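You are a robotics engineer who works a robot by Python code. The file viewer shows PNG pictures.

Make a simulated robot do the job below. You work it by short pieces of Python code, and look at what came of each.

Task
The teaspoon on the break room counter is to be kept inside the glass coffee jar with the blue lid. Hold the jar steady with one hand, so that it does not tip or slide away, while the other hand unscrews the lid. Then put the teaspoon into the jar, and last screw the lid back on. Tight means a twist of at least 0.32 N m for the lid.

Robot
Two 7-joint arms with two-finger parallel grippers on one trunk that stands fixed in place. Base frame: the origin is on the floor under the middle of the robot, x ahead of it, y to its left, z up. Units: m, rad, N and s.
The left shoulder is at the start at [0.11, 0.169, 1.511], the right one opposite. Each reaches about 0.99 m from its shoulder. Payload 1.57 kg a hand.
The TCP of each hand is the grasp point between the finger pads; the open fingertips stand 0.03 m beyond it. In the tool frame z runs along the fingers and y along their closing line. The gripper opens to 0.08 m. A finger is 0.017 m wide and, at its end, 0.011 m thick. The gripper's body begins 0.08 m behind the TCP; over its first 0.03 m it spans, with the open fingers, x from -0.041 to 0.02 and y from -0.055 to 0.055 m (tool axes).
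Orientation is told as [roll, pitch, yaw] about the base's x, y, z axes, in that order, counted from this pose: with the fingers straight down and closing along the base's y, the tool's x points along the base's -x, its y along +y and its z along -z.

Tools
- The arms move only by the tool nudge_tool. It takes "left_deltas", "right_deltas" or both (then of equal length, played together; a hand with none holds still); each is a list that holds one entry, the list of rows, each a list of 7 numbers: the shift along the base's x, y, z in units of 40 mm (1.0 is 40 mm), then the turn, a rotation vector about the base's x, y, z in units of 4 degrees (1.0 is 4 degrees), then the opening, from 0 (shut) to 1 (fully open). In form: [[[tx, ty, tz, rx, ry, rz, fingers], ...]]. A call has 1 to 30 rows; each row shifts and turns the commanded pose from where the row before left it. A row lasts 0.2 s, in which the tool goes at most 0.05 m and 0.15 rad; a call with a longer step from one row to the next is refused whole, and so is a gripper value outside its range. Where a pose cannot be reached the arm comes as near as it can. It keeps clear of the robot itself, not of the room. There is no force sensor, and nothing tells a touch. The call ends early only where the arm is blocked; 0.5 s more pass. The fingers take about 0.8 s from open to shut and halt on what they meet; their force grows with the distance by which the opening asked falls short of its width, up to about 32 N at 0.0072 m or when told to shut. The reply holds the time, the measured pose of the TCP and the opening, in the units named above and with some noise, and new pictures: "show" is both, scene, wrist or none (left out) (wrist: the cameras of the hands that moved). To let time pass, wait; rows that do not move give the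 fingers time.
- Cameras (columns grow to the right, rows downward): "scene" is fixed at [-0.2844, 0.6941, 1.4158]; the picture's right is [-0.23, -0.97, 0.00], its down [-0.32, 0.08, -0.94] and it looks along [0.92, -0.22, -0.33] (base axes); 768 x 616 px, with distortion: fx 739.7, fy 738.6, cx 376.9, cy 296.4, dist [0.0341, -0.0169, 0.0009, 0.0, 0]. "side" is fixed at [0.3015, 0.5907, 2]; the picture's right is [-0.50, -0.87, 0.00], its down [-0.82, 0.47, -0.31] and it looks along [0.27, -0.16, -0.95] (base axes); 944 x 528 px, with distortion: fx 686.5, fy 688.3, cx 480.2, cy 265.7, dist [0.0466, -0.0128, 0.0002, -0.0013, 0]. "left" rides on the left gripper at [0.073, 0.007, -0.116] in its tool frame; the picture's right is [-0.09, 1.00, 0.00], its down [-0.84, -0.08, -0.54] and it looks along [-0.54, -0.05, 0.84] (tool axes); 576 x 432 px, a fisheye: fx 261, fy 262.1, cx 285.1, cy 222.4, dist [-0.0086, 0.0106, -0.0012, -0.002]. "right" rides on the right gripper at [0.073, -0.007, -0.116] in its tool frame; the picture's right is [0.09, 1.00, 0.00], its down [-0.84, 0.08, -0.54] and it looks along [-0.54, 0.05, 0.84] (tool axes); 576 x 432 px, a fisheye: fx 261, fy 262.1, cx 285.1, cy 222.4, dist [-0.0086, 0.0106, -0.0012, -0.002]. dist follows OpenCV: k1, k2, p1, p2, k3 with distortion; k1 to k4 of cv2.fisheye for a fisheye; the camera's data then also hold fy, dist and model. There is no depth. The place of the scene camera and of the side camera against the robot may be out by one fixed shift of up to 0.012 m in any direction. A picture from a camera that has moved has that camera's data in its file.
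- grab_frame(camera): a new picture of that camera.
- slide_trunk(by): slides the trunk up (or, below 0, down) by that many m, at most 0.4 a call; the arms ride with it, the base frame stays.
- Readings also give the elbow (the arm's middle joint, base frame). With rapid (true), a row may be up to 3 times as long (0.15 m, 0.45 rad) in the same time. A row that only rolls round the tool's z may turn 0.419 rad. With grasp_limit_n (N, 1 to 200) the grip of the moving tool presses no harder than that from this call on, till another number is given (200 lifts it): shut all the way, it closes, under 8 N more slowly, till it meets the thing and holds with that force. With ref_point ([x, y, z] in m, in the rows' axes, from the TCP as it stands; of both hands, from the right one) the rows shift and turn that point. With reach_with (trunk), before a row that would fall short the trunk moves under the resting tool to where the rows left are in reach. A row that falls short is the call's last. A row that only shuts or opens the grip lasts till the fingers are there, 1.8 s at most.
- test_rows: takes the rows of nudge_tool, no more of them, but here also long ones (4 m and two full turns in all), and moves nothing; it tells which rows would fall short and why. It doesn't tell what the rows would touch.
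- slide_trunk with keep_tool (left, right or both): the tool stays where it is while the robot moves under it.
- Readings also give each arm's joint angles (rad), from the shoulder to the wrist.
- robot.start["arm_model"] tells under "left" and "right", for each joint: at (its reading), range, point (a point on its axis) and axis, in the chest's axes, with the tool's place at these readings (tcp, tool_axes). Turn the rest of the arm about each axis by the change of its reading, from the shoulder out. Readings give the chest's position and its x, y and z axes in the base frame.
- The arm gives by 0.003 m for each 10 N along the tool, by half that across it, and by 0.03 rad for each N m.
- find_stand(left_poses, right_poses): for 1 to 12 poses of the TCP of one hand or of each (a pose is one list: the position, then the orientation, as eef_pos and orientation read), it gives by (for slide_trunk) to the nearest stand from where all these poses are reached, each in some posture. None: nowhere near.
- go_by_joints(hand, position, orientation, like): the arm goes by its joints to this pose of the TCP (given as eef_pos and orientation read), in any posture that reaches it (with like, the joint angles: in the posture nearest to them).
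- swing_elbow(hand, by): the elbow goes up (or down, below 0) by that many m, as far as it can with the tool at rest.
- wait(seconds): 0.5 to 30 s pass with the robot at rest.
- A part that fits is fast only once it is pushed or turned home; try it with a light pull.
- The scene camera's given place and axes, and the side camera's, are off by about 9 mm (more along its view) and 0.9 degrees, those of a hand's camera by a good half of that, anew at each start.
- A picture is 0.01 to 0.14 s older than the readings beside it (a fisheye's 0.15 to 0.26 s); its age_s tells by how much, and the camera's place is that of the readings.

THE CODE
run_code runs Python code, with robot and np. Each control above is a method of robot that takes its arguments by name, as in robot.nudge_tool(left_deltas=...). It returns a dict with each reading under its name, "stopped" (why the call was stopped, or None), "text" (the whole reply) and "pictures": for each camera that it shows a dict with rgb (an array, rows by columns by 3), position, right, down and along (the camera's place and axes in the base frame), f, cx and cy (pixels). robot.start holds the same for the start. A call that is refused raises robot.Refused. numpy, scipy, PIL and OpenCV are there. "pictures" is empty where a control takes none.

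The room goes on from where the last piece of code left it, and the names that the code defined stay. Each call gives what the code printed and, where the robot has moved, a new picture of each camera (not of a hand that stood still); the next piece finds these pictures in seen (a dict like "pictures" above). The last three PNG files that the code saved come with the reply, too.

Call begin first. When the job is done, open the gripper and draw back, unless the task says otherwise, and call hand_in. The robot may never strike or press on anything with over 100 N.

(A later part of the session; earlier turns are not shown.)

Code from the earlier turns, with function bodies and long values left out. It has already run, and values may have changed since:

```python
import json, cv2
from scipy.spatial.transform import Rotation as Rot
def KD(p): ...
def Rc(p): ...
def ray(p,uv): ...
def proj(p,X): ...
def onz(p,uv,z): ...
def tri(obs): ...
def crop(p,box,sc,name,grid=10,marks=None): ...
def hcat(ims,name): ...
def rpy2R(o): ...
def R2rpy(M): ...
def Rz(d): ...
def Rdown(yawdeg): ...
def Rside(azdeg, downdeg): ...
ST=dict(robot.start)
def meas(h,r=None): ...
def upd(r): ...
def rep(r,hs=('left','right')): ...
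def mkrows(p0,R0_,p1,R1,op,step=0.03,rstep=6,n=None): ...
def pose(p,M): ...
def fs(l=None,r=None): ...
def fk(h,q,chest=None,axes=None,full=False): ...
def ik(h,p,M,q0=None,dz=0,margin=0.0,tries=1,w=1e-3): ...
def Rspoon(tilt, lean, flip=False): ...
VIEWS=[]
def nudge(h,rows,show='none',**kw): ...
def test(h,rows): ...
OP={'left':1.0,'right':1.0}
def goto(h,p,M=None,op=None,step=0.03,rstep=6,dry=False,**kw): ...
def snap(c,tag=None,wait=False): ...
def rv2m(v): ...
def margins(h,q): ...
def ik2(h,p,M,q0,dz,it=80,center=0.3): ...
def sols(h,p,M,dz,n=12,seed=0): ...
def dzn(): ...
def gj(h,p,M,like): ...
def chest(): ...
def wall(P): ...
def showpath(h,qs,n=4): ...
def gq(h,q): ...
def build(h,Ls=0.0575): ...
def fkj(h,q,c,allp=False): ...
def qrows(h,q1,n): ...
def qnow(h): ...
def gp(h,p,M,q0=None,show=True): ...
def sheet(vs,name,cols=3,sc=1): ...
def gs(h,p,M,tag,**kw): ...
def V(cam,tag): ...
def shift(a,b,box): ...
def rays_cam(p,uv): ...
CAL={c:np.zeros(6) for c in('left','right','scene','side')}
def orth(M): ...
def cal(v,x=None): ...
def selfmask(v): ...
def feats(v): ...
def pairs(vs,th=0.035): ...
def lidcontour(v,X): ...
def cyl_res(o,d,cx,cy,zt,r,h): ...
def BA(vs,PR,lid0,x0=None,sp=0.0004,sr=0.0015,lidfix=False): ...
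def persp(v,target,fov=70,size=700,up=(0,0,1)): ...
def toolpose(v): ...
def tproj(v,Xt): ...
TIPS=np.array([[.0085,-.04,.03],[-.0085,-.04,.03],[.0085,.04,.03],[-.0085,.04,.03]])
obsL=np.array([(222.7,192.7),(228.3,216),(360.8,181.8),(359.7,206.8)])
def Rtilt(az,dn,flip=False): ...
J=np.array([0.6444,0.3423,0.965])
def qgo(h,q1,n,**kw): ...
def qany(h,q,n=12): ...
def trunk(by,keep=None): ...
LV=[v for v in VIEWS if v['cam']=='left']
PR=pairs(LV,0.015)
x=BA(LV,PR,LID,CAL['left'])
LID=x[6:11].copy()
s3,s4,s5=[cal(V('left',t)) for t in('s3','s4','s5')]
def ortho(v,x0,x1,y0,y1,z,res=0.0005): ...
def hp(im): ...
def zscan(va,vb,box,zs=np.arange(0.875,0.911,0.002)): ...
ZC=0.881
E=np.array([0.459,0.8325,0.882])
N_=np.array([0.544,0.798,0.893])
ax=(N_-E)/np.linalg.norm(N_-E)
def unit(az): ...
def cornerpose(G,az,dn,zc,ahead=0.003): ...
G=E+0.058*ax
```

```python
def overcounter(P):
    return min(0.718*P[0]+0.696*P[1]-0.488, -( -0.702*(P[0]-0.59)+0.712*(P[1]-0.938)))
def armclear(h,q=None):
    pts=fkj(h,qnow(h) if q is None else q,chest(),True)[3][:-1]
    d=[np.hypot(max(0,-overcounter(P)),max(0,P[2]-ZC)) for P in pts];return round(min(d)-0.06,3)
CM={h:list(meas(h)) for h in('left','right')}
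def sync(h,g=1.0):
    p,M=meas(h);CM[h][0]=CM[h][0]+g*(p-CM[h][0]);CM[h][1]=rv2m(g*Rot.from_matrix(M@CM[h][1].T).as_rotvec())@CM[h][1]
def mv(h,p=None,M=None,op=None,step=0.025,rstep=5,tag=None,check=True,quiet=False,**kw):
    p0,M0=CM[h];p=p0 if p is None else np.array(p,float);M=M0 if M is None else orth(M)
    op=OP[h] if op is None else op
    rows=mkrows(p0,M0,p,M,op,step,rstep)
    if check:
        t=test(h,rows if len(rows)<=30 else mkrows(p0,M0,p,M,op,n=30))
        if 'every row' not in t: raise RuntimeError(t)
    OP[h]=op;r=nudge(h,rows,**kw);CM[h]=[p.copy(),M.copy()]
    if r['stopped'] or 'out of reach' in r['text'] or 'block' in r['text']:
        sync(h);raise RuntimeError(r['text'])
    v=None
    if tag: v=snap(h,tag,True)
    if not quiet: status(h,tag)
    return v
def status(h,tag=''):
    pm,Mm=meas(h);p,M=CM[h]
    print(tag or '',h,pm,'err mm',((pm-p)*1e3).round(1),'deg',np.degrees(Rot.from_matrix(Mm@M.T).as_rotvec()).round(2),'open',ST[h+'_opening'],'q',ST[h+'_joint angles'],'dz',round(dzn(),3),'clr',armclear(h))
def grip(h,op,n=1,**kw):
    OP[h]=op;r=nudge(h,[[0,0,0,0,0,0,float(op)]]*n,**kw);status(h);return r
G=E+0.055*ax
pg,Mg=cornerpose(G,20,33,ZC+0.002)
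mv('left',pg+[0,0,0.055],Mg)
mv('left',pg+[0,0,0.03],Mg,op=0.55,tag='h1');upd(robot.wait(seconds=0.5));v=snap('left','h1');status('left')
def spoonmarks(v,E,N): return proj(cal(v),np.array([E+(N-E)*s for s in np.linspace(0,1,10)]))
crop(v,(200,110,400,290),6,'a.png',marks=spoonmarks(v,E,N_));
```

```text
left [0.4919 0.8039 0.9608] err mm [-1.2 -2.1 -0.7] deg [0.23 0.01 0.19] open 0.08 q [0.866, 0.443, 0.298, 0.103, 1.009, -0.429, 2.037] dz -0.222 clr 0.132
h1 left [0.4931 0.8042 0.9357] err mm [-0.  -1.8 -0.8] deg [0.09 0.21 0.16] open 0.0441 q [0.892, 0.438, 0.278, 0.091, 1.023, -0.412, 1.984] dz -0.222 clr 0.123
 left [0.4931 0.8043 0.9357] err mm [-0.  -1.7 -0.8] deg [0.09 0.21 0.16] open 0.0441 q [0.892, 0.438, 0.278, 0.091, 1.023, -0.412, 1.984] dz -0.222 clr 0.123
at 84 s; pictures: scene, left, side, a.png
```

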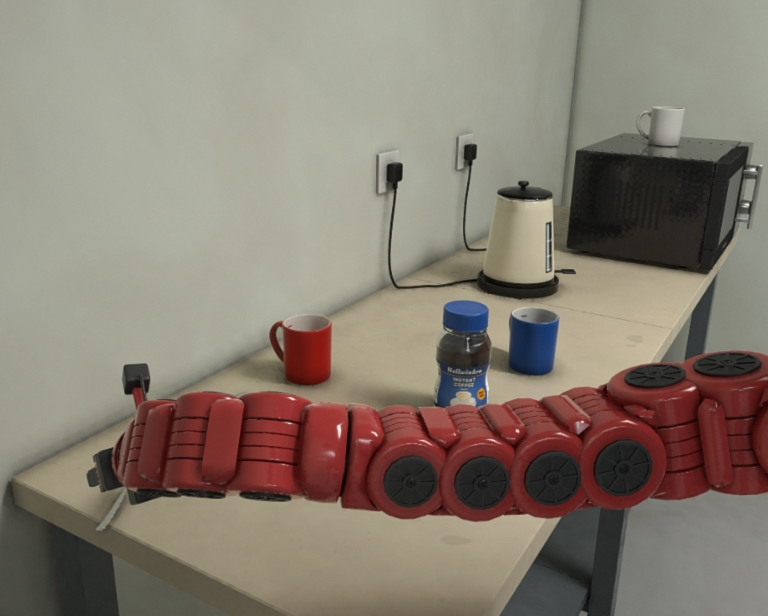

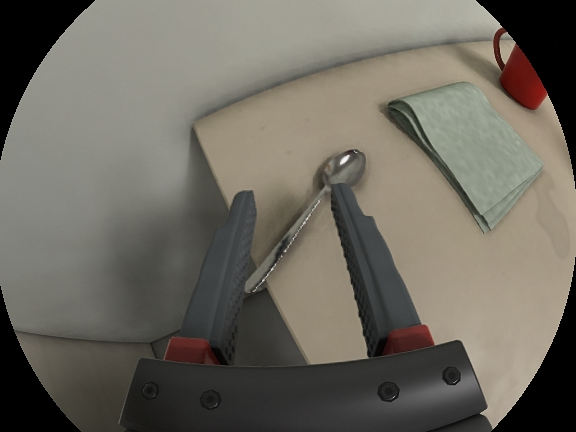

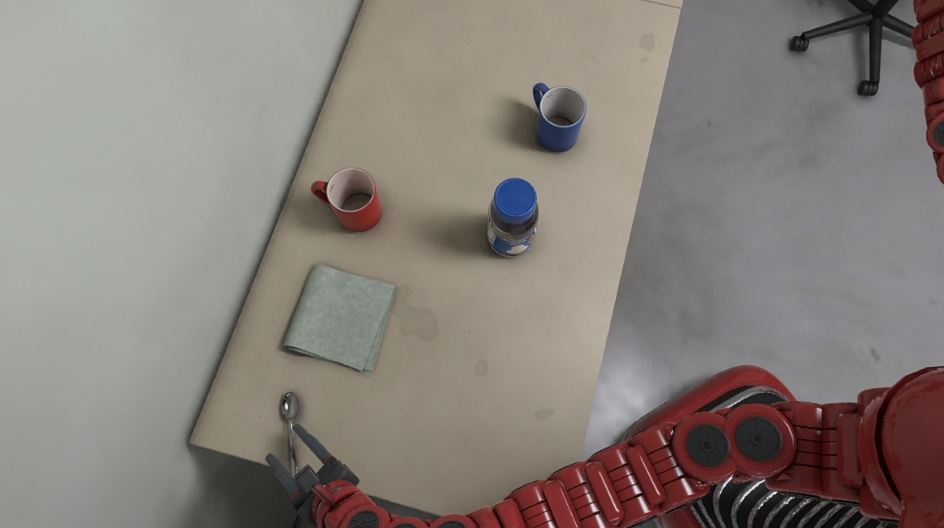

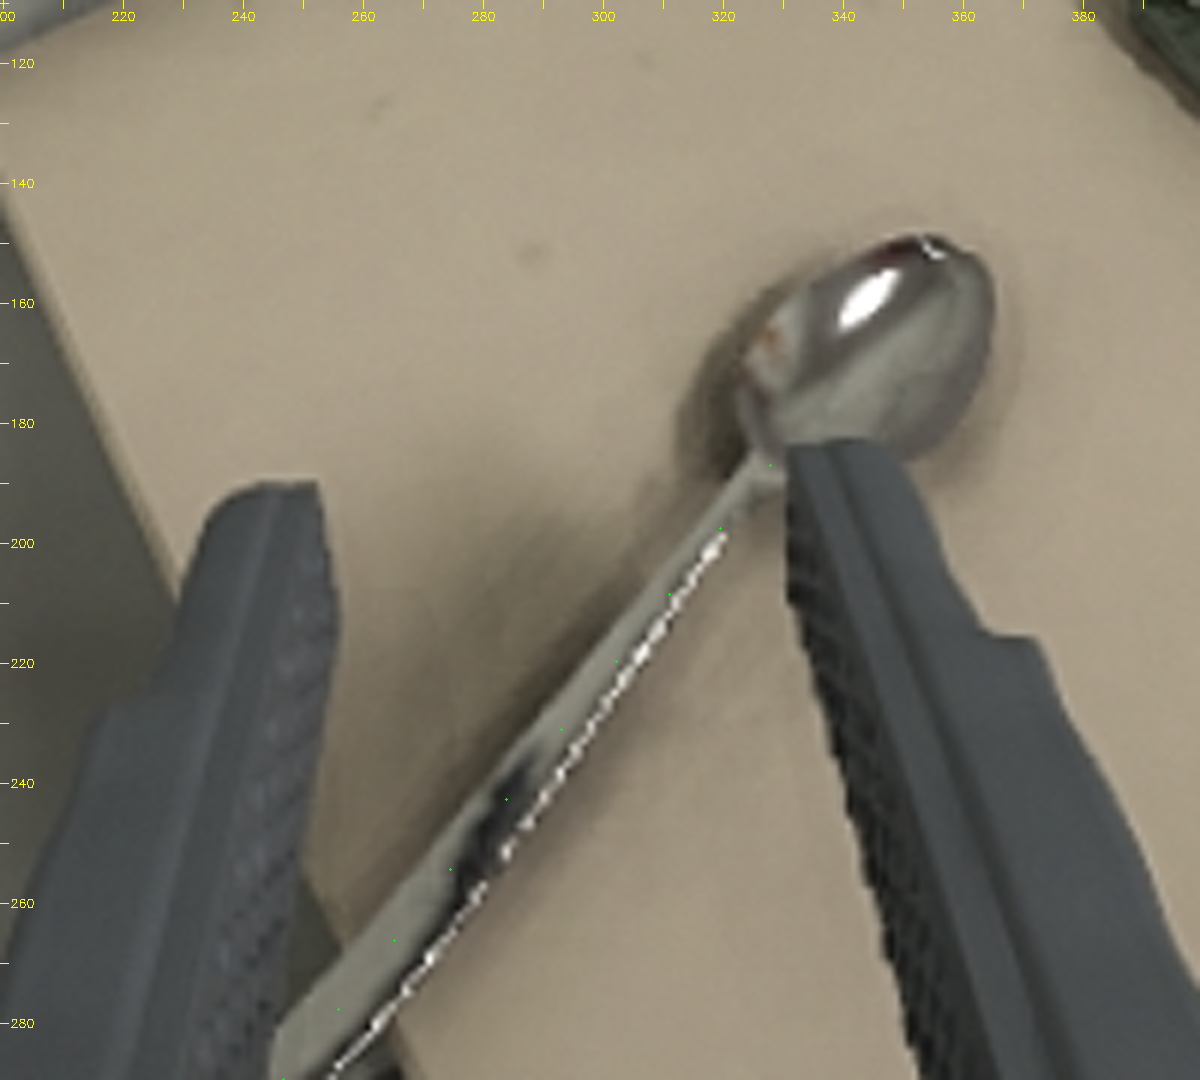

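```python
sync('left',0.8)
for dz_ in (0.015,0.006,0.002,0.0):
    v=mv('left',pg+[0,0,dz_],Mg,step=0.005,tag='h2')
crop(v,(200,110,400,290),6,'a.png',marks=spoonmarks(v,E,N_));
```

```text
h2 left [0.4924 0.8051 0.9214] err mm [-0.7 -0.9 -0.1] deg [0.19 0.12 0.31] open 0.0441 q [0.913, 0.438, 0.26, 0.08, 1.028, -0.4, 1.946] dz -0.222 clr 0.111
h2 left [0.4907 0.8057 0.9135] err mm [-2.4 -0.3  1. ] deg [0.14 0.16 0.15] open 0.0441 q [0.927, 0.435, 0.251, 0.075, 1.033, -0.393, 1.925] dz -0.222 clr 0.101
h2 left [0.4912 0.8058 0.9085] err mm [-1.9 -0.2  0. ] deg [0.14 0.16 0.15] open 0.0441 q [0.932, 0.435, 0.248, 0.072, 1.037, -0.391, 1.915] dz -0.222 clr 0.098
h2 left [0.4922 0.8054 0.907 ] err mm [-0.9 -0.6  0.5] deg [0.14 0.16 0.15] open 0.0441 q [0.934, 0.435, 0.246, 0.072, 1.037, -0.389, 1.911] dz -0.222 clr 0.098
at 89 s; pictures: scene, left, side, a.png
```

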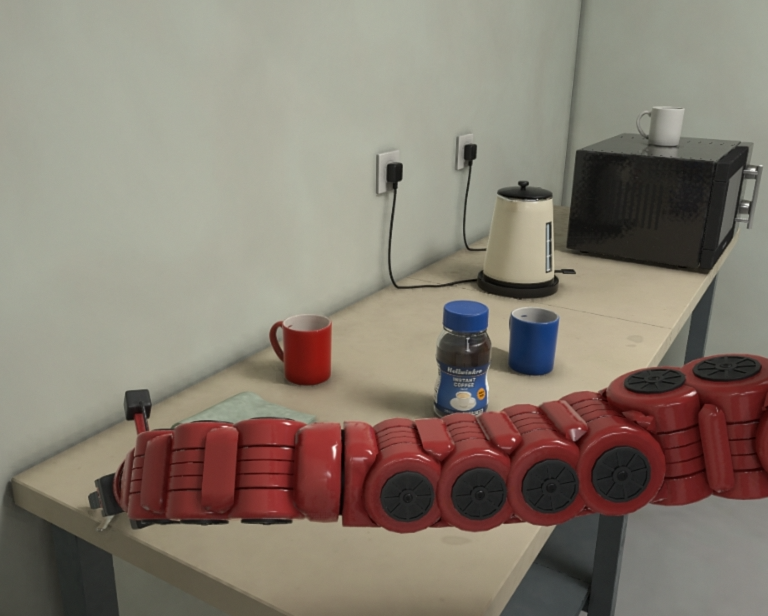

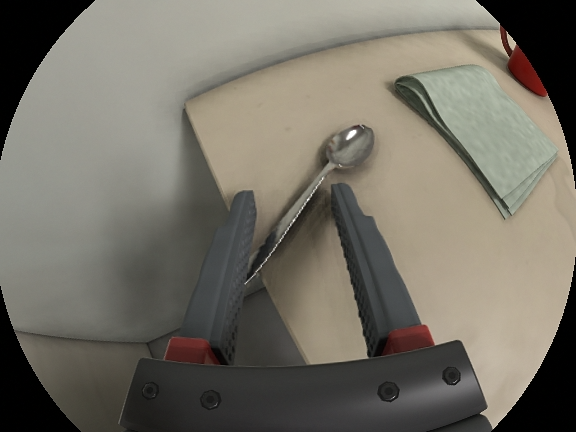

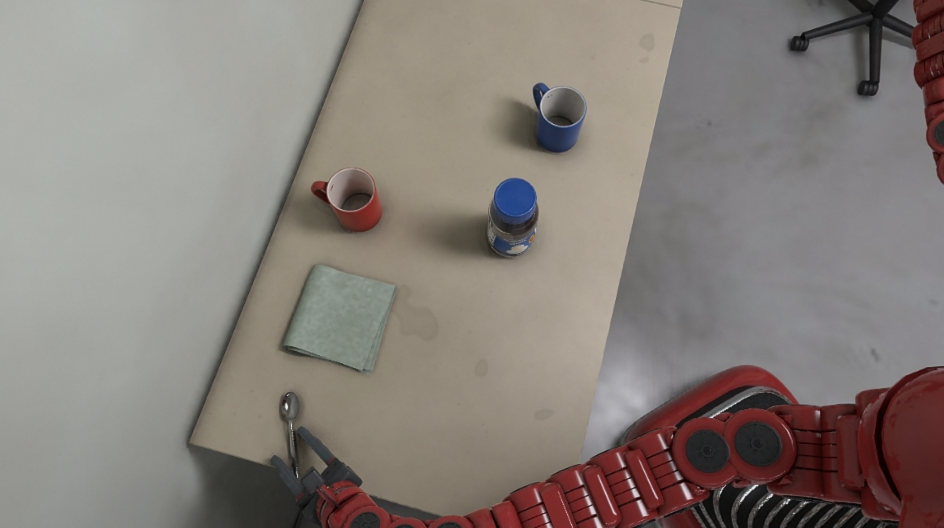

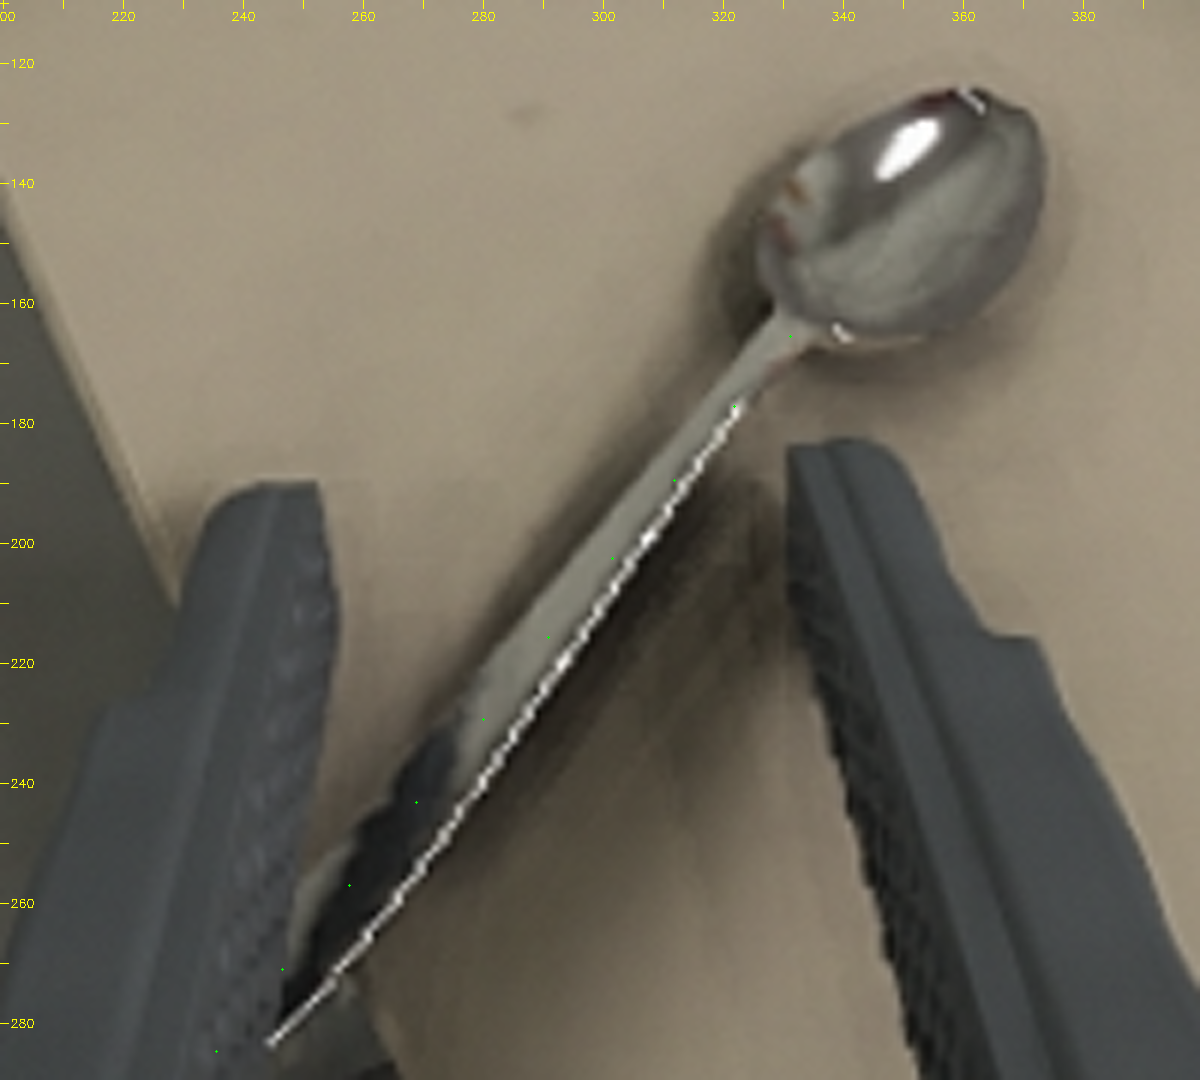

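```python
r=nudge('left',[[0,0,0,0,0,0,float(o)] for o in (0.45,0.4,0.35,0.3,0.25,0.2)],grasp_limit_n=12);OP['left']=0.2
a=snap('left','g1',True);status('left')
r=nudge('left',[[0,0,0,0,0,0,float(o)] for o in (0.15,0.1,0.0)],grasp_limit_n=12);OP['left']=0
b=snap('left','g2',True);status('left');print(r['text'])
hcat([crop(a,(220,100,380,320),4,None),crop(b,(220,100,380,320),4,None)],'a.png')
```

```text
left [0.4919 0.8049 0.9066] err mm [-1.2 -1.1  0.1] deg [-0.01 -0.32  0.18] open 0.0157 q [0.935, 0.431, 0.246, 0.072, 1.051, -0.389, 1.909] dz -0.222 clr 0.092
 left [0.492  0.8051 0.9068] err mm [-1.1 -0.9  0.3] deg [-0.08 -0.22  0.25] open 0.0019 q [0.937, 0.435, 0.244, 0.068, 1.047, -0.389, 1.904] dz -0.222 clr 0.094
time: 95.4
left_eef_pos: [0.492, 0.8052, 0.9068]
left_orientation: [0.005, 0.998, -2.784]
left_opening: 0.0019
left_joint angles: [0.937, 0.435, 0.244, 0.068, 1.047, -0.389, 1.904]
left_elbow: [0.2346, 0.5439, 1.0535]
right_eef_pos: [0.7638, -0.5677, 1.0861]
right_orientation: [-1.86, 1.006, 0.649]
right_opening: 0.0798
right_joint angles: [1.26, 0.293, -0.548, 0.157, -1.972, -0.084, -1.286]
right_elbow: [0.3989, -0.3306, 1.0126]
left joints allow a turn about the tool's z of: [5.061, -1.571]
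trunk travel left (down, up): [-0.603, 0.287]
chest position: [0.0012, 0.0005, 1.2034]
chest axes: [[1.0, 0.0, -0.0024], [0.0, 1.0, -0.0006], [0.0024, 0.0006, 1.0]]
at 96 s; pictures: scene, left, side, a.png
```

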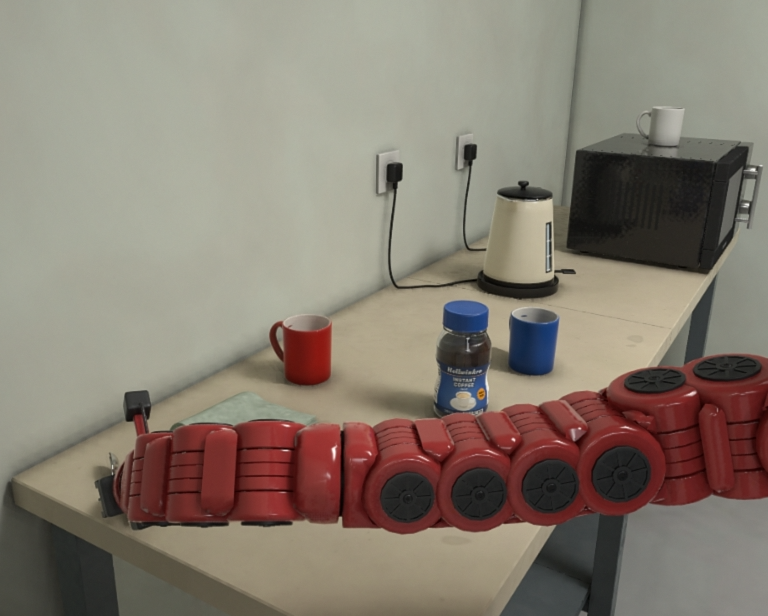

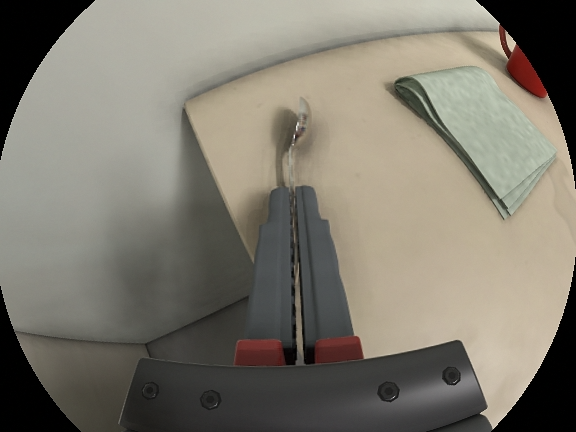

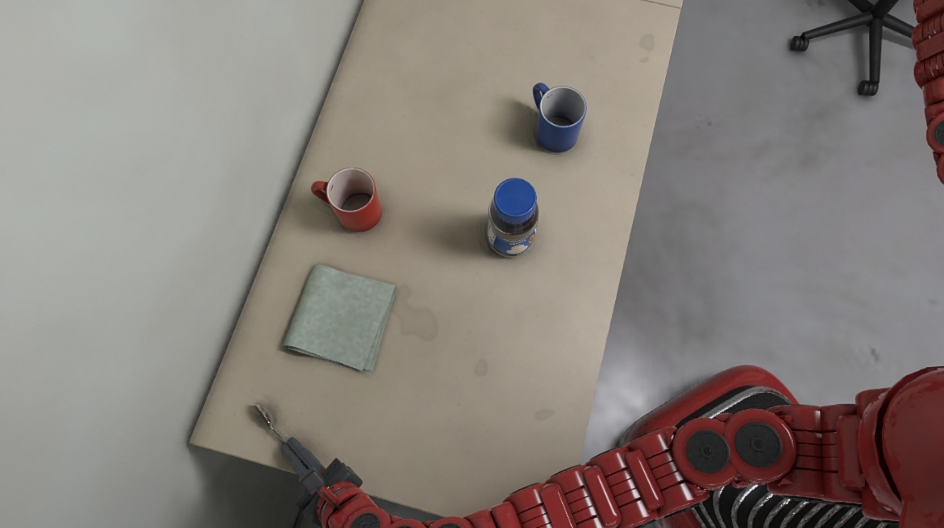

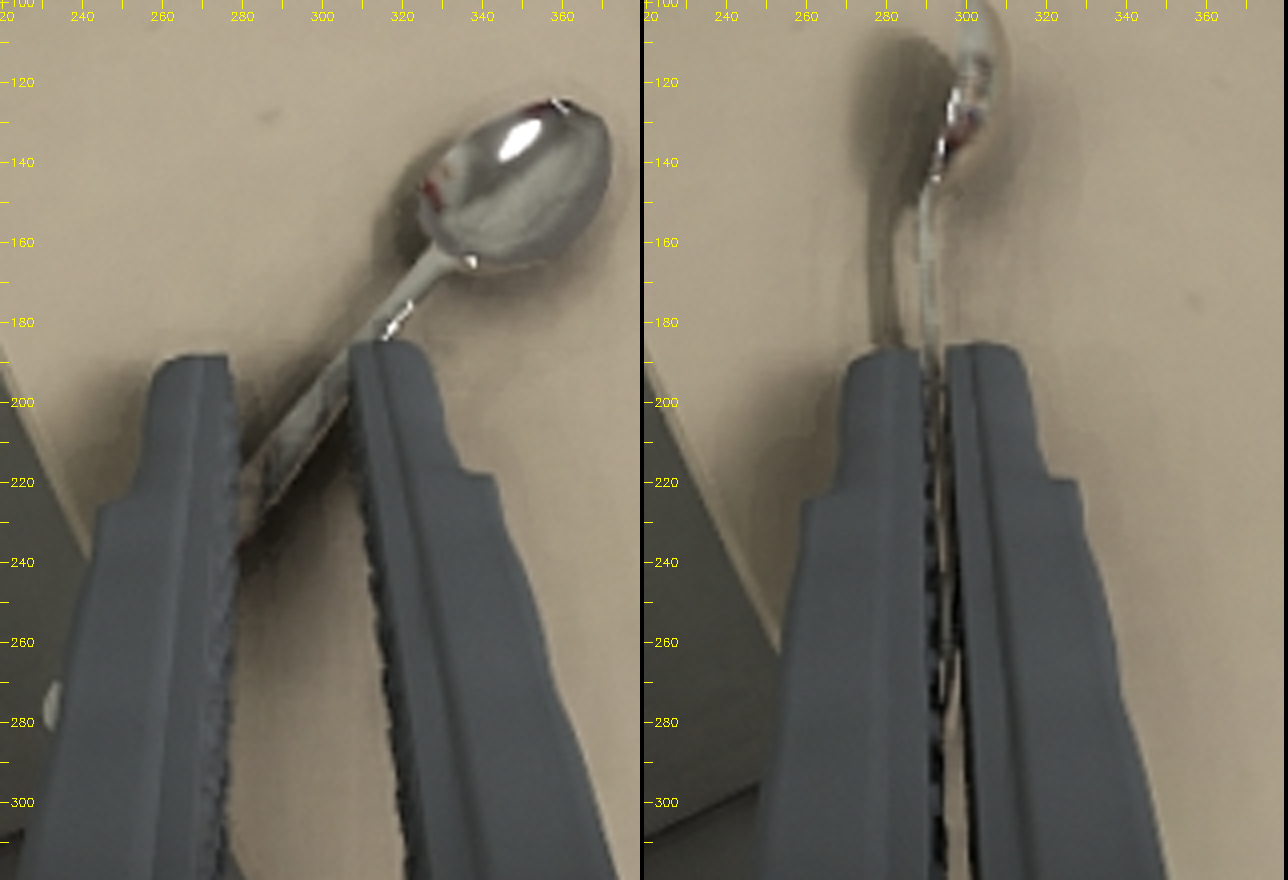

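```python
grip('left',0,1,grasp_limit_n=22)
mv('left',pg+[0,0,0.012],Mg,step=0.004,tag='l1')
v=mv('left',pg+[-0.01,-0.03,0.04],Mg,step=0.01,tag='l2')
hcat([crop(V('left','l1'),(220,70,380,320),4,None),crop(v,(220,70,380,320),4,None)],'a.png')
```

```text
left [0.4918 0.805  0.9068] err mm [-1.3 -1.   0.3] deg [-0.04 -0.33  0.25] open 0.0019 q [0.937, 0.435, 0.244, 0.07, 1.049, -0.389, 1.904] dz -0.222 clr 0.096
l1 left [0.4923 0.804  0.9188] err mm [-0.8 -2.   0.3] deg [-0.08 -0.22  0.25] open 0.0019 q [0.923, 0.438, 0.257, 0.08, 1.031, -0.401, 1.95] dz -0.227 clr 0.107
l2 left [0.4816 0.7759 0.9463] err mm [-1.5 -0.1 -0.2] deg [-0.16 -0.19  0.15] open 0.0019 q [0.799, 0.372, 0.374, 0.18, 1.152, -0.45, 2.183] dz -0.227 clr 0.088
at 100 s; pictures: scene, left, side, a.png
```

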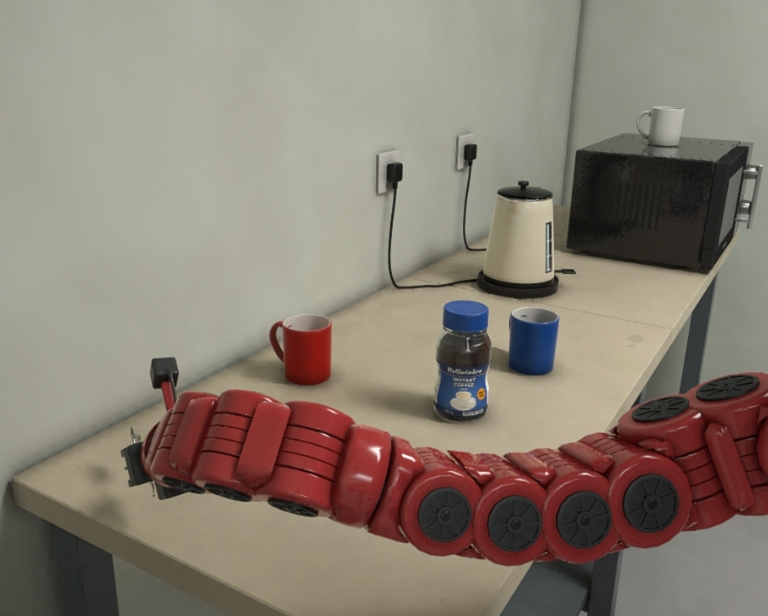

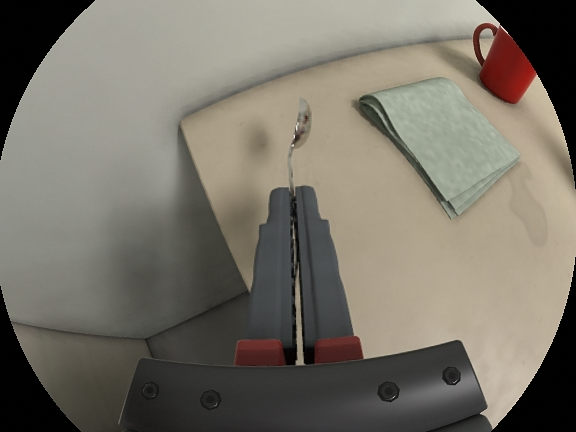

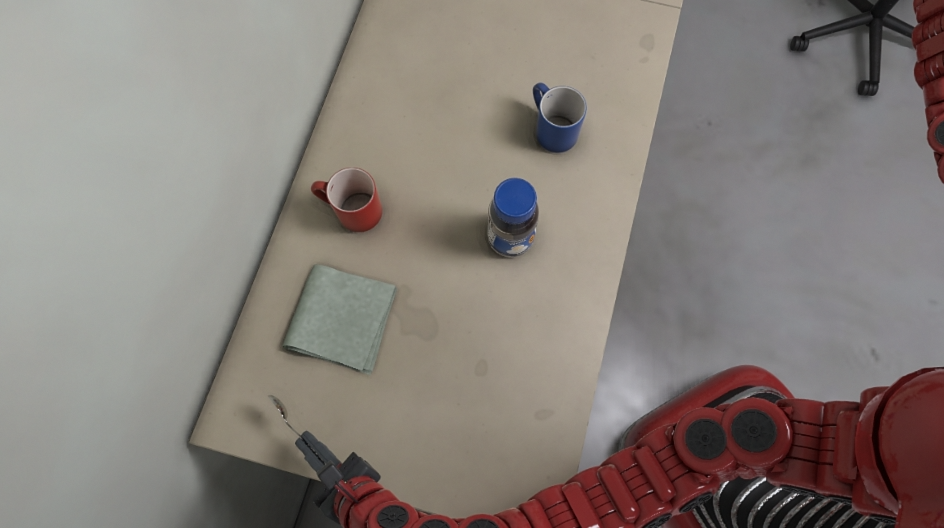

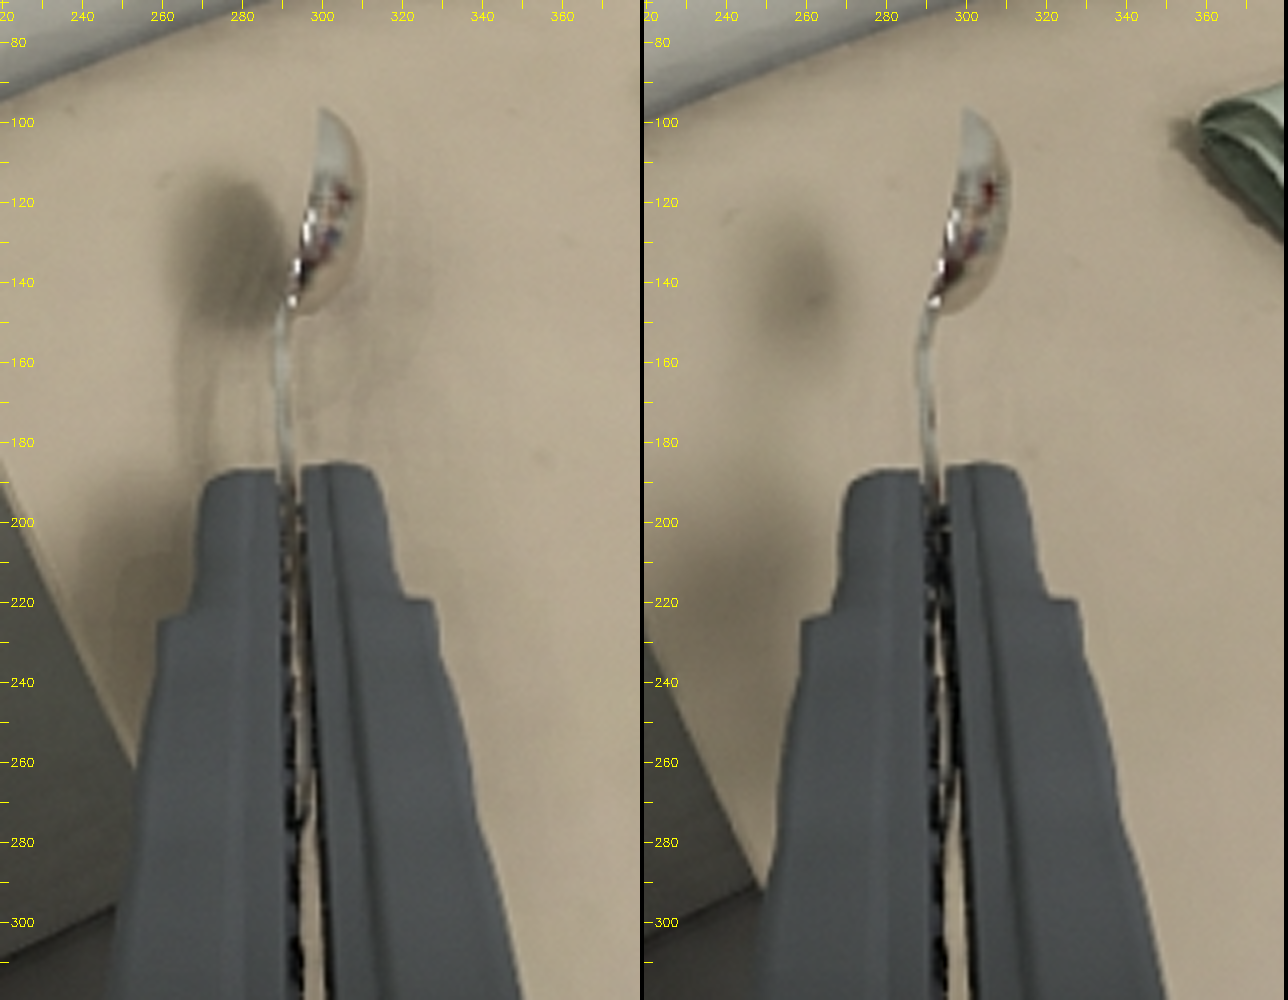

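```python
dzp=-0.07
print('second pick')
for G2 in ([0.44,0.62],[0.46,0.66],[0.42,0.68],[0.46,0.72]):
  for az in (20,40):
    p,M=cornerpose(G2,az,30,ZC+0.001);out=[]
    for dz in (-0.04,-0.08,-0.12):
        e,q,pts=ik2('left',p,M,np.array([1.0,0.3,0.2,0.1,1.0,-0.3,2.0]),dz);out.append((round(e,3),round(margins('left',q).min()),q.round(2).tolist()))
    print(G2,az,out)
print('lid rest')
for P_ in ([0.52,0.50],[0.57,0.47],[0.48,0.55],[0.50,0.45]):
    out=[]
    for dz in (-0.04,-0.08):
      for z in (0.915,1.0,1.1):
        e,q,pts=ik2('left',np.array(P_+[z]),Rdown(0),np.array([1.3,0.4,-0.5,0.1,-0.3,-0.6,-0.3]),dz);out.append((round(e,3),round(margins('left',q).min())))
    print(P_,out)
print('insert')
for az in (-50,-30,-10,10):
    M=Rtilt(az,50,True);out=[]
    for z in (1.035,1.18):
        p=np.array([0.644,0.342,z])-M@np.array([-0.0085,0,0.03])
        o,e=sols('left',p,M,dzp,n=6);out.append((round(e,3),[(round(m),q.round(2).tolist(),pts[3].round(2).tolist()) for m,q,pts in o[:1]]))
    print(az,out)
```

```text
second pick
[0.44, 0.62] 20 [(0.0, 41, [1.01, 0.07, 0.27, 0.35, 1.34, -0.31, 2.14]), (0.0, 39, [1.04, 0.07, 0.29, 0.39, 1.3, -0.33, 2.31]), (0.0, 32, [1.09, 0.08, 0.3, 0.43, 1.27, -0.36, 2.45])]
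[0.44, 0.62] 40 [(0.0, 29, [1.18, 0.02, -0.04, 0.44, 0.48, -0.3, 2.5]), (0.0, 27, [1.22, 0.01, -0.09, 0.48, 0.38, -0.36, 2.52]), (0.0, 26, [1.22, 0.02, -0.13, 0.52, 0.3, -0.42, 2.54])]
[0.46, 0.66] 20 [(0.0, 44, [0.98, 0.13, 0.24, 0.29, 1.34, -0.32, 2.02]), (0.0, 41, [0.99, 0.13, 0.27, 0.33, 1.3, -0.34, 2.19]), (0.0, 38, [1.01, 0.13, 0.29, 0.37, 1.27, -0.36, 2.34])]
[0.46, 0.66] 40 [(0.0, 24, [1.09, 0.07, 0.05, 0.38, 0.57, -0.26, 2.59]), (0.0, 24, [1.18, 0.07, -0.04, 0.43, 0.44, -0.33, 2.58]), (0.0, 24, [1.22, 0.07, -0.1, 0.47, 0.33, -0.39, 2.59])]
[0.42, 0.68] 20 [(0.0, 45, [1.08, 0.14, 0.24, 0.27, 1.39, -0.35, 1.91]), (0.0, 41, [1.08, 0.14, 0.27, 0.31, 1.37, -0.36, 2.08]), (0.0, 38, [1.11, 0.14, 0.29, 0.35, 1.35, -0.38, 2.22])]
[0.42, 0.68] 40 [(0.0, 24, [1.02, 0.07, 0.2, 0.37, 0.87, -0.24, 2.59]), (0.0, 21, [1.14, 0.07, 0.13, 0.42, 0.72, -0.31, 2.64]), (0.0, 20, [1.23, 0.08, 0.06, 0.46, 0.6, -0.38, 2.66])]
[0.46, 0.72] 20 [(0.0, 52, [1.08, 0.23, 0.17, 0.18, 1.3, -0.33, 1.75]), (0.0, 47, [1.04, 0.21, 0.22, 0.23, 1.29, -0.35, 1.95]), (0.0, 43, [1.02, 0.21, 0.26, 0.27, 1.28, -0.37, 2.1])]
[0.46, 0.72] 40 [(0.0, 28, [0.8, 0.13, 0.27, 0.27, 1.04, -0.2, 2.5]), (0.0, 19, [0.88, 0.13, 0.25, 0.33, 0.88, -0.25, 2.68]), (0.0, 14, [1.0, 0.14, 0.2, 0.38, 0.74, -0.31, 2.75])]
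lid rest
[0.52, 0.5] [(0.0, 8), (0.0, 0), (0.007, 0), (0.0, 1), (0.004, 0), (0.004, 0)]
[0.57, 0.47] [(0.0, 20), (0.0, 7), (0.0, 5), (0.0, 12), (0.0, 5), (0.0, 6)]
[0.48, 0.55] [(0.0, 11), (0.0, 3), (0.004, 0), (0.0, 3), (0.0, 0), (0.001, 0)]
[0.5, 0.45] [(0.0, 5), (0.015, 0), (0.04, 0), (0.0, 0), (0.04, 0), (0.036, 0)]
insert
-50 [(0.0, [(4, [1.48, 0.3, -0.59, 0.22, 0.07, -0.65, -1.29], [0.36, 0.39, 1.2])]), (0.0, [(6, [1.56, 0.5, -0.58, 0.16, 0.63, -0.63, -0.99], [0.35, 0.44, 1.32])])]
-30 [(0.0, [(16, [0.38, 0.23, 0.41, 0.41, 1.37, -0.59, -0.59], [0.31, 0.41, 1.15])]), (0.0, [(0, [0.32, 0.35, 0.48, 0.39, -1.63, 0.68, 2.7], [0.34, 0.42, 1.25])])]
-10 [(0.0, [(21, [0.41, 0.18, 0.41, 0.5, 1.19, -0.56, -0.08], [0.3, 0.39, 1.14])]), (0.0, [(5, [0.37, 0.32, 0.49, 0.48, 1.46, -0.65, 0.06], [0.33, 0.41, 1.25])])]
10 [(0.0, [(16, [0.33, 0.16, 0.43, 0.56, 0.95, -0.59, 0.4], [0.3, 0.36, 1.14])]), (0.0, [(3, [0.28, 0.31, 0.54, 0.54, 1.34, -0.67, 0.52], [0.33, 0.38, 1.26])])]
at 100 s; pictures: none, as the robot has not moved
```

```python
v=cal(V('left','l2'))
for uv in [(359,100),(448,218),(520,156),(450,78)]: print(onz(v,uv,0.886).round(3))
E2=np.array([0.385,0.655,0.882]);G2=E2+0.055*unit(25)
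pp,Mp=cornerpose(G2,25,33,ZC+0.0025)
mv('left',pp+[0,0,0.04],Mp,step=0.015)
v=mv('left',pp+[0,0,0.015],Mp,step=0.01,tag='p1')
```

```text
[0.662 0.761 0.886]
[0.547 0.664 0.886]
[0.661 0.555 0.886]
[0.769 0.642 0.886]
 left [0.4165 0.6682 0.9472] err mm [-2.5 -2.6  0.2] deg [ 0.21 -0.29 -0.06] open 0.0019 q [0.951, 0.197, 0.576, 0.426, 1.562, -0.417, 2.834] dz -0.247 clr 0.089
p1 left [0.418  0.669  0.9237] err mm [-1.  -1.8  1.7] deg [ 0.26 -0.33  0.04] open 0.0019 q [0.941, 0.176, 0.567, 0.421, 1.541, -0.4, 2.8] dz -0.247 clr 0.078
at 105 s; pictures: scene, left, side
```

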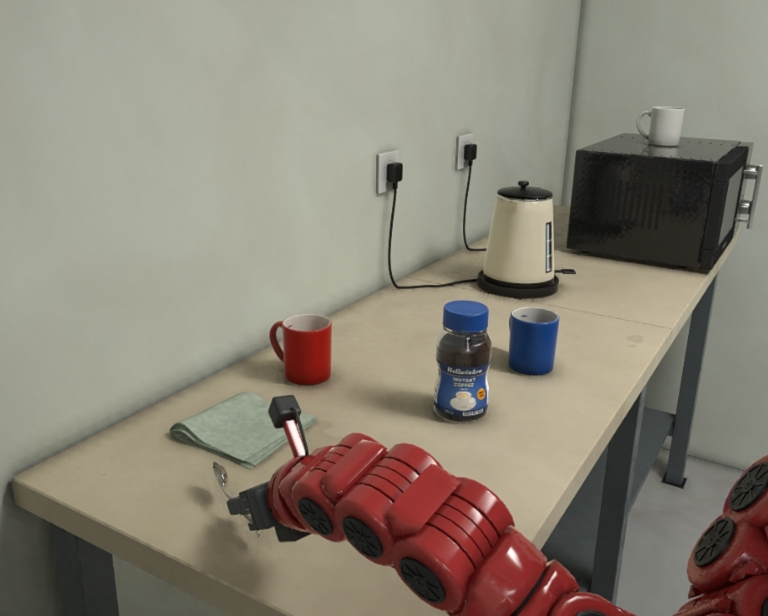

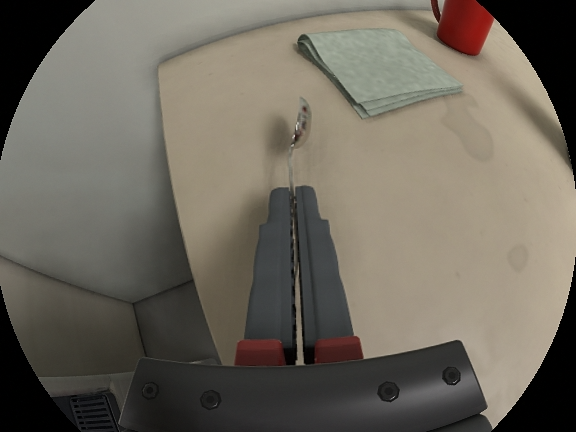

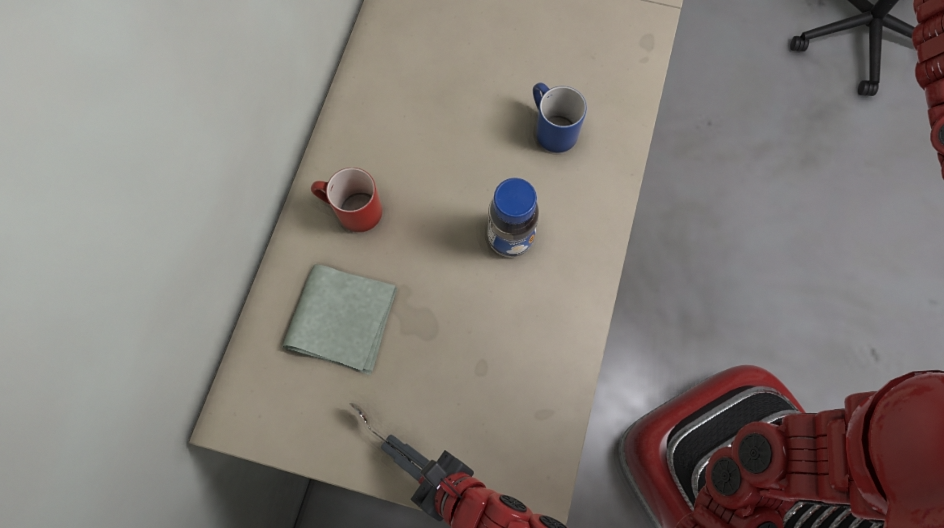

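```python
mv('left',pp+[0,0,0.005],Mp,step=0.005)
mv('left',pp+[0,0,-0.0005],Mp,step=0.003,tag='p2')
r=nudge('left',[[0,0,0,0,0,0,float(o)] for o in (0.07,0.07,0.11,0.11,0.15,0.2,0.25,0.3,0.4)]);OP['left']=0.4
v=snap('left','p3',True);status('left')
hcat([crop(V('left','p2'),(220,70,380,320),4,None),crop(v,(220,70,380,320),4,None)],'a.png')
```

```text
left [0.4165 0.6684 0.9123] err mm [-2.5 -2.4  0.3] deg [ 0.26 -0.33  0.04] open 0.0019 q [0.937, 0.171, 0.562, 0.419, 1.534, -0.393, 2.782] dz -0.247 clr 0.073
p2 left [0.4177 0.6705 0.9074] err mm [-1.3 -0.3  0.9] deg [ 0.26 -0.33  0.04] open 0.0019 q [0.93, 0.168, 0.559, 0.415, 1.527, -0.389, 2.77] dz -0.247 clr 0.069
 left [0.4169 0.6696 0.9068] err mm [-2.1 -1.2  0.3] deg [ 0.19 -0.05 -0.03] open 0.0319 q [0.929, 0.168, 0.56, 0.415, 1.525, -0.391, 2.773] dz -0.247 clr 0.069
at 110 s; pictures: scene, left, side, a.png
```

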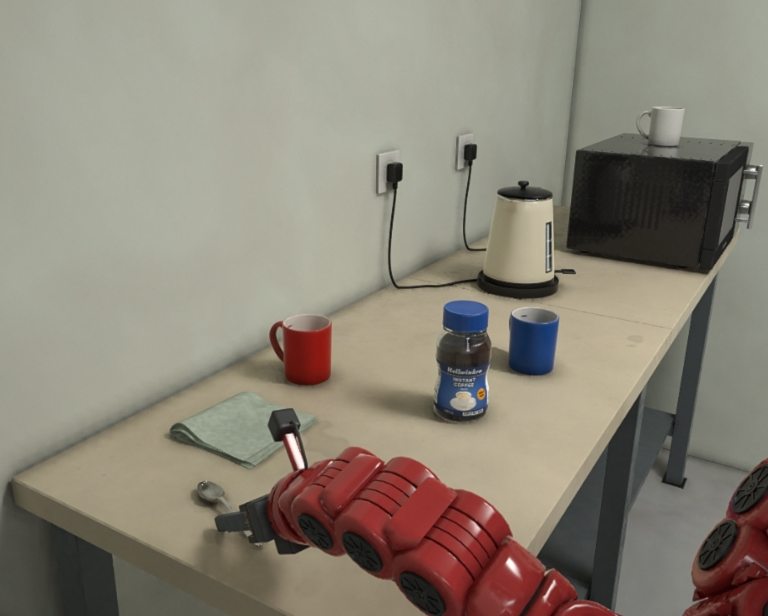

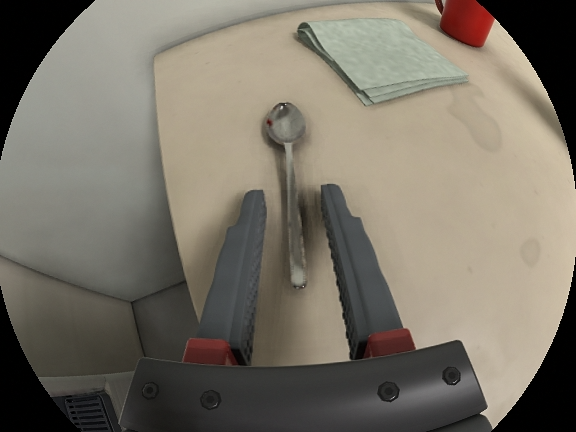

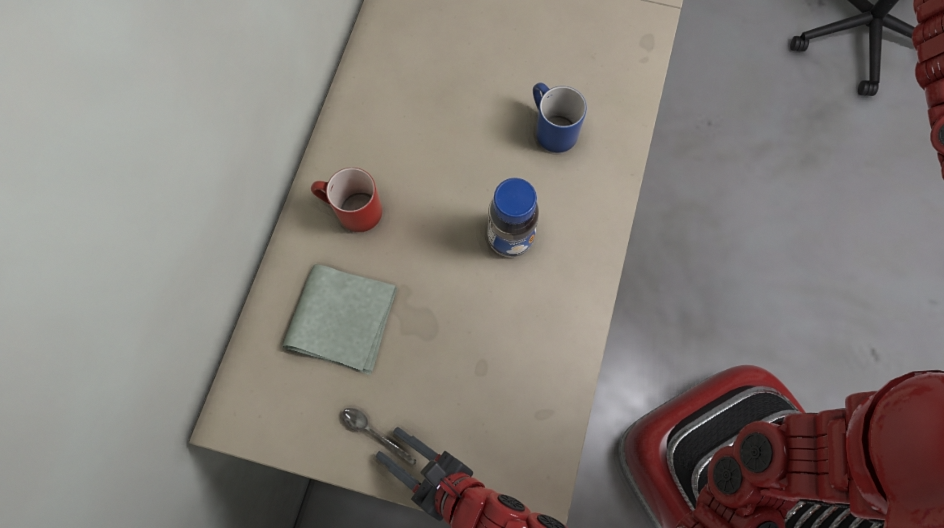

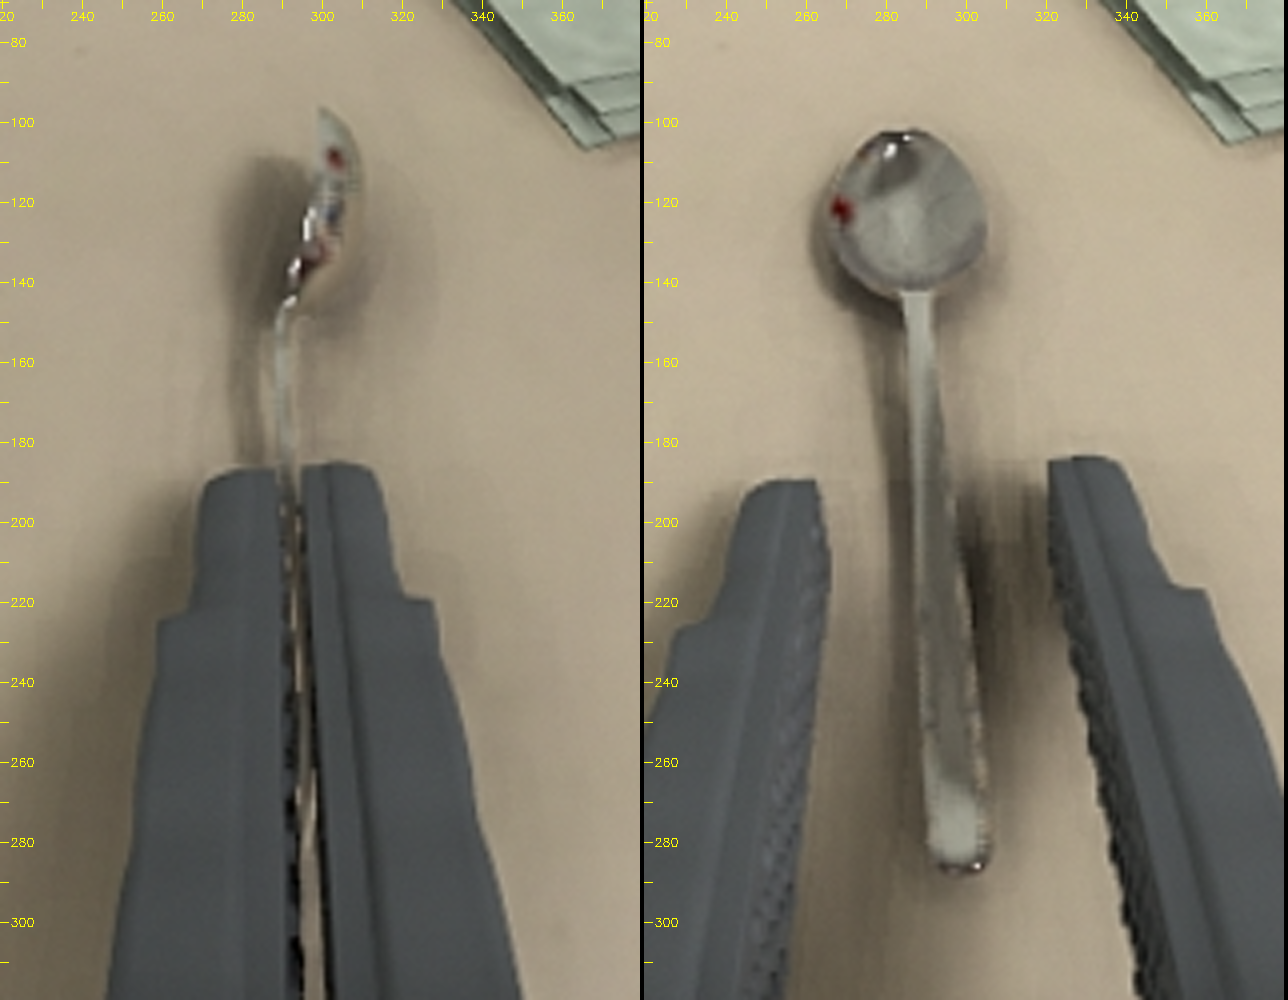

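```python
mv('left',pp+[0,0,0.03],Mp,step=0.01,tag='p4')
trunk(0.19);sync('left');sync('right');snap('left','p5',True)
qh=np.array([-0.76,0.24,0.03,0.14,-1.3,0.05,-1.8])
for az,dn in((48,8),):
    M=Rside(az,dn)
    for back,up in((0,0),(0.09,0),(0.14,0.03),(0.14,0.1)):
        e,q,pts=ik2('right',J-back*unit(az)+[0,0,up],M,qh,dzn());print(back,up,round(e,4),q.round(2),margins('right',q).round(0),pts[3].round(2))
qr3=np.array([-0.2,0.12,-0.1,0.42,-1.2,-0.1,-1.9])
showpath('right',[qnow('right'),qr3,q],4)
```

```text
p4 left [0.4187 0.6686 0.9371] err mm [-0.3 -2.2  0.1] deg [ 0.19 -0.05 -0.03] open 0.0319 q [0.946, 0.188, 0.571, 0.426, 1.545, -0.412, 2.827] dz -0.247 clr 0.084
left pos [0.4174, 0.6702, 1.1261] rpy [-0.29, 57.12, -155.27] open 0.0319 q [0.949, 0.188, 0.567, 0.426, 1.539, -0.412, 2.824] elb [0.0992, 0.4576, 1.1755]
right pos [0.7647, -0.5672, 1.276] rpy [-106.46, 57.58, 37.24] open 0.0798 q [1.342, 0.316, -0.599, 0.133, -1.95, -0.101, -1.293] elb [0.3969, -0.3404, 1.1959]
t 114.4 stopped None
dz -0.0547
0 0 0.0 [-0.73  0.25  0.    0.14 -0.7   0.06 -2.46] [ 99.  69.  72. 100. 124. 107.  31.] [0.34 0.03 1.05]
0.09 0 0.0 [-1.39  0.06  0.42  0.26 -0.9  -0.05 -1.37] [ 62.  82.  24.  88. 112. 108.  94.] [ 0.31 -0.07  1.03]
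0.14 0.03 0.0 [-1.18  0.    0.43  0.39 -0.31 -0.12 -1.95] [ 73.  72.  23.  59. 146.  97.  60.] [ 0.3  -0.12  1.03]
0.14 0.1 0.0 [-0.98  0.03  0.42  0.47  0.13 -0.19 -2.42] [ 85.  77.  24.  41. 157.  85.  33.] [ 0.31 -0.12  1.06]
[ 0.96  0.27 -0.48  0.2  -1.76 -0.1  -1.45] tcp [ 0.8  -0.48  1.23] z [ 0.81 -0.58  0.12] wall 0.85 elb [ 0.42 -0.27  1.15] wr [ 0.63 -0.36  1.2 ]
[ 0.57  0.22 -0.35  0.28 -1.58 -0.1  -1.6 ] tcp [ 0.81 -0.37  1.18] z [ 0.86 -0.5   0.11] wall 0.76 elb [ 0.42 -0.19  1.11] wr [ 0.63 -0.26  1.16]
[ 0.19  0.17 -0.22  0.35 -1.39 -0.1  -1.75] tcp [ 0.79 -0.24  1.17] z [ 0.92 -0.34  0.17] wall 0.68 elb [ 0.38 -0.13  1.07] wr [ 0.6  -0.16  1.14]
[-0.2   0.12 -0.1   0.42 -1.2  -0.1  -1.9 ] tcp [ 0.74 -0.08  1.2 ] z [ 0.95 -0.08  0.29] wall 0.6 elb [ 0.33 -0.09  1.04] wr [ 0.54 -0.06  1.14]

[-0.4   0.1   0.03  0.43 -0.87 -0.12 -2.03] tcp [ 0.72 -0.01  1.16] z [0.97 0.11 0.21] wall 0.56 elb [ 0.31 -0.1   1.03] wr [ 0.51 -0.03  1.11]
[-0.59  0.07  0.16  0.44 -0.54 -0.14 -2.16] tcp [0.69 0.07 1.13] z [0.94 0.32 0.12] wall 0.52 elb [ 0.31 -0.11  1.03] wr [0.48 0.   1.1 ]
[-0.79  0.05  0.29  0.46 -0.2  -0.17 -2.29] tcp [0.63 0.16 1.1 ] z [0.84 0.55 0.01] wall 0.49 elb [ 0.31 -0.12  1.04] wr [0.45 0.04 1.1 ]
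[-0.98  0.03  0.42  0.47  0.13 -0.19 -2.42] tcp [0.55 0.24 1.06] z [ 0.66  0.74 -0.14] wall 0.5 elb [ 0.31 -0.12  1.06] wr [0.41 0.08 1.09]
at 115 s; pictures: scene, right, left, side
```

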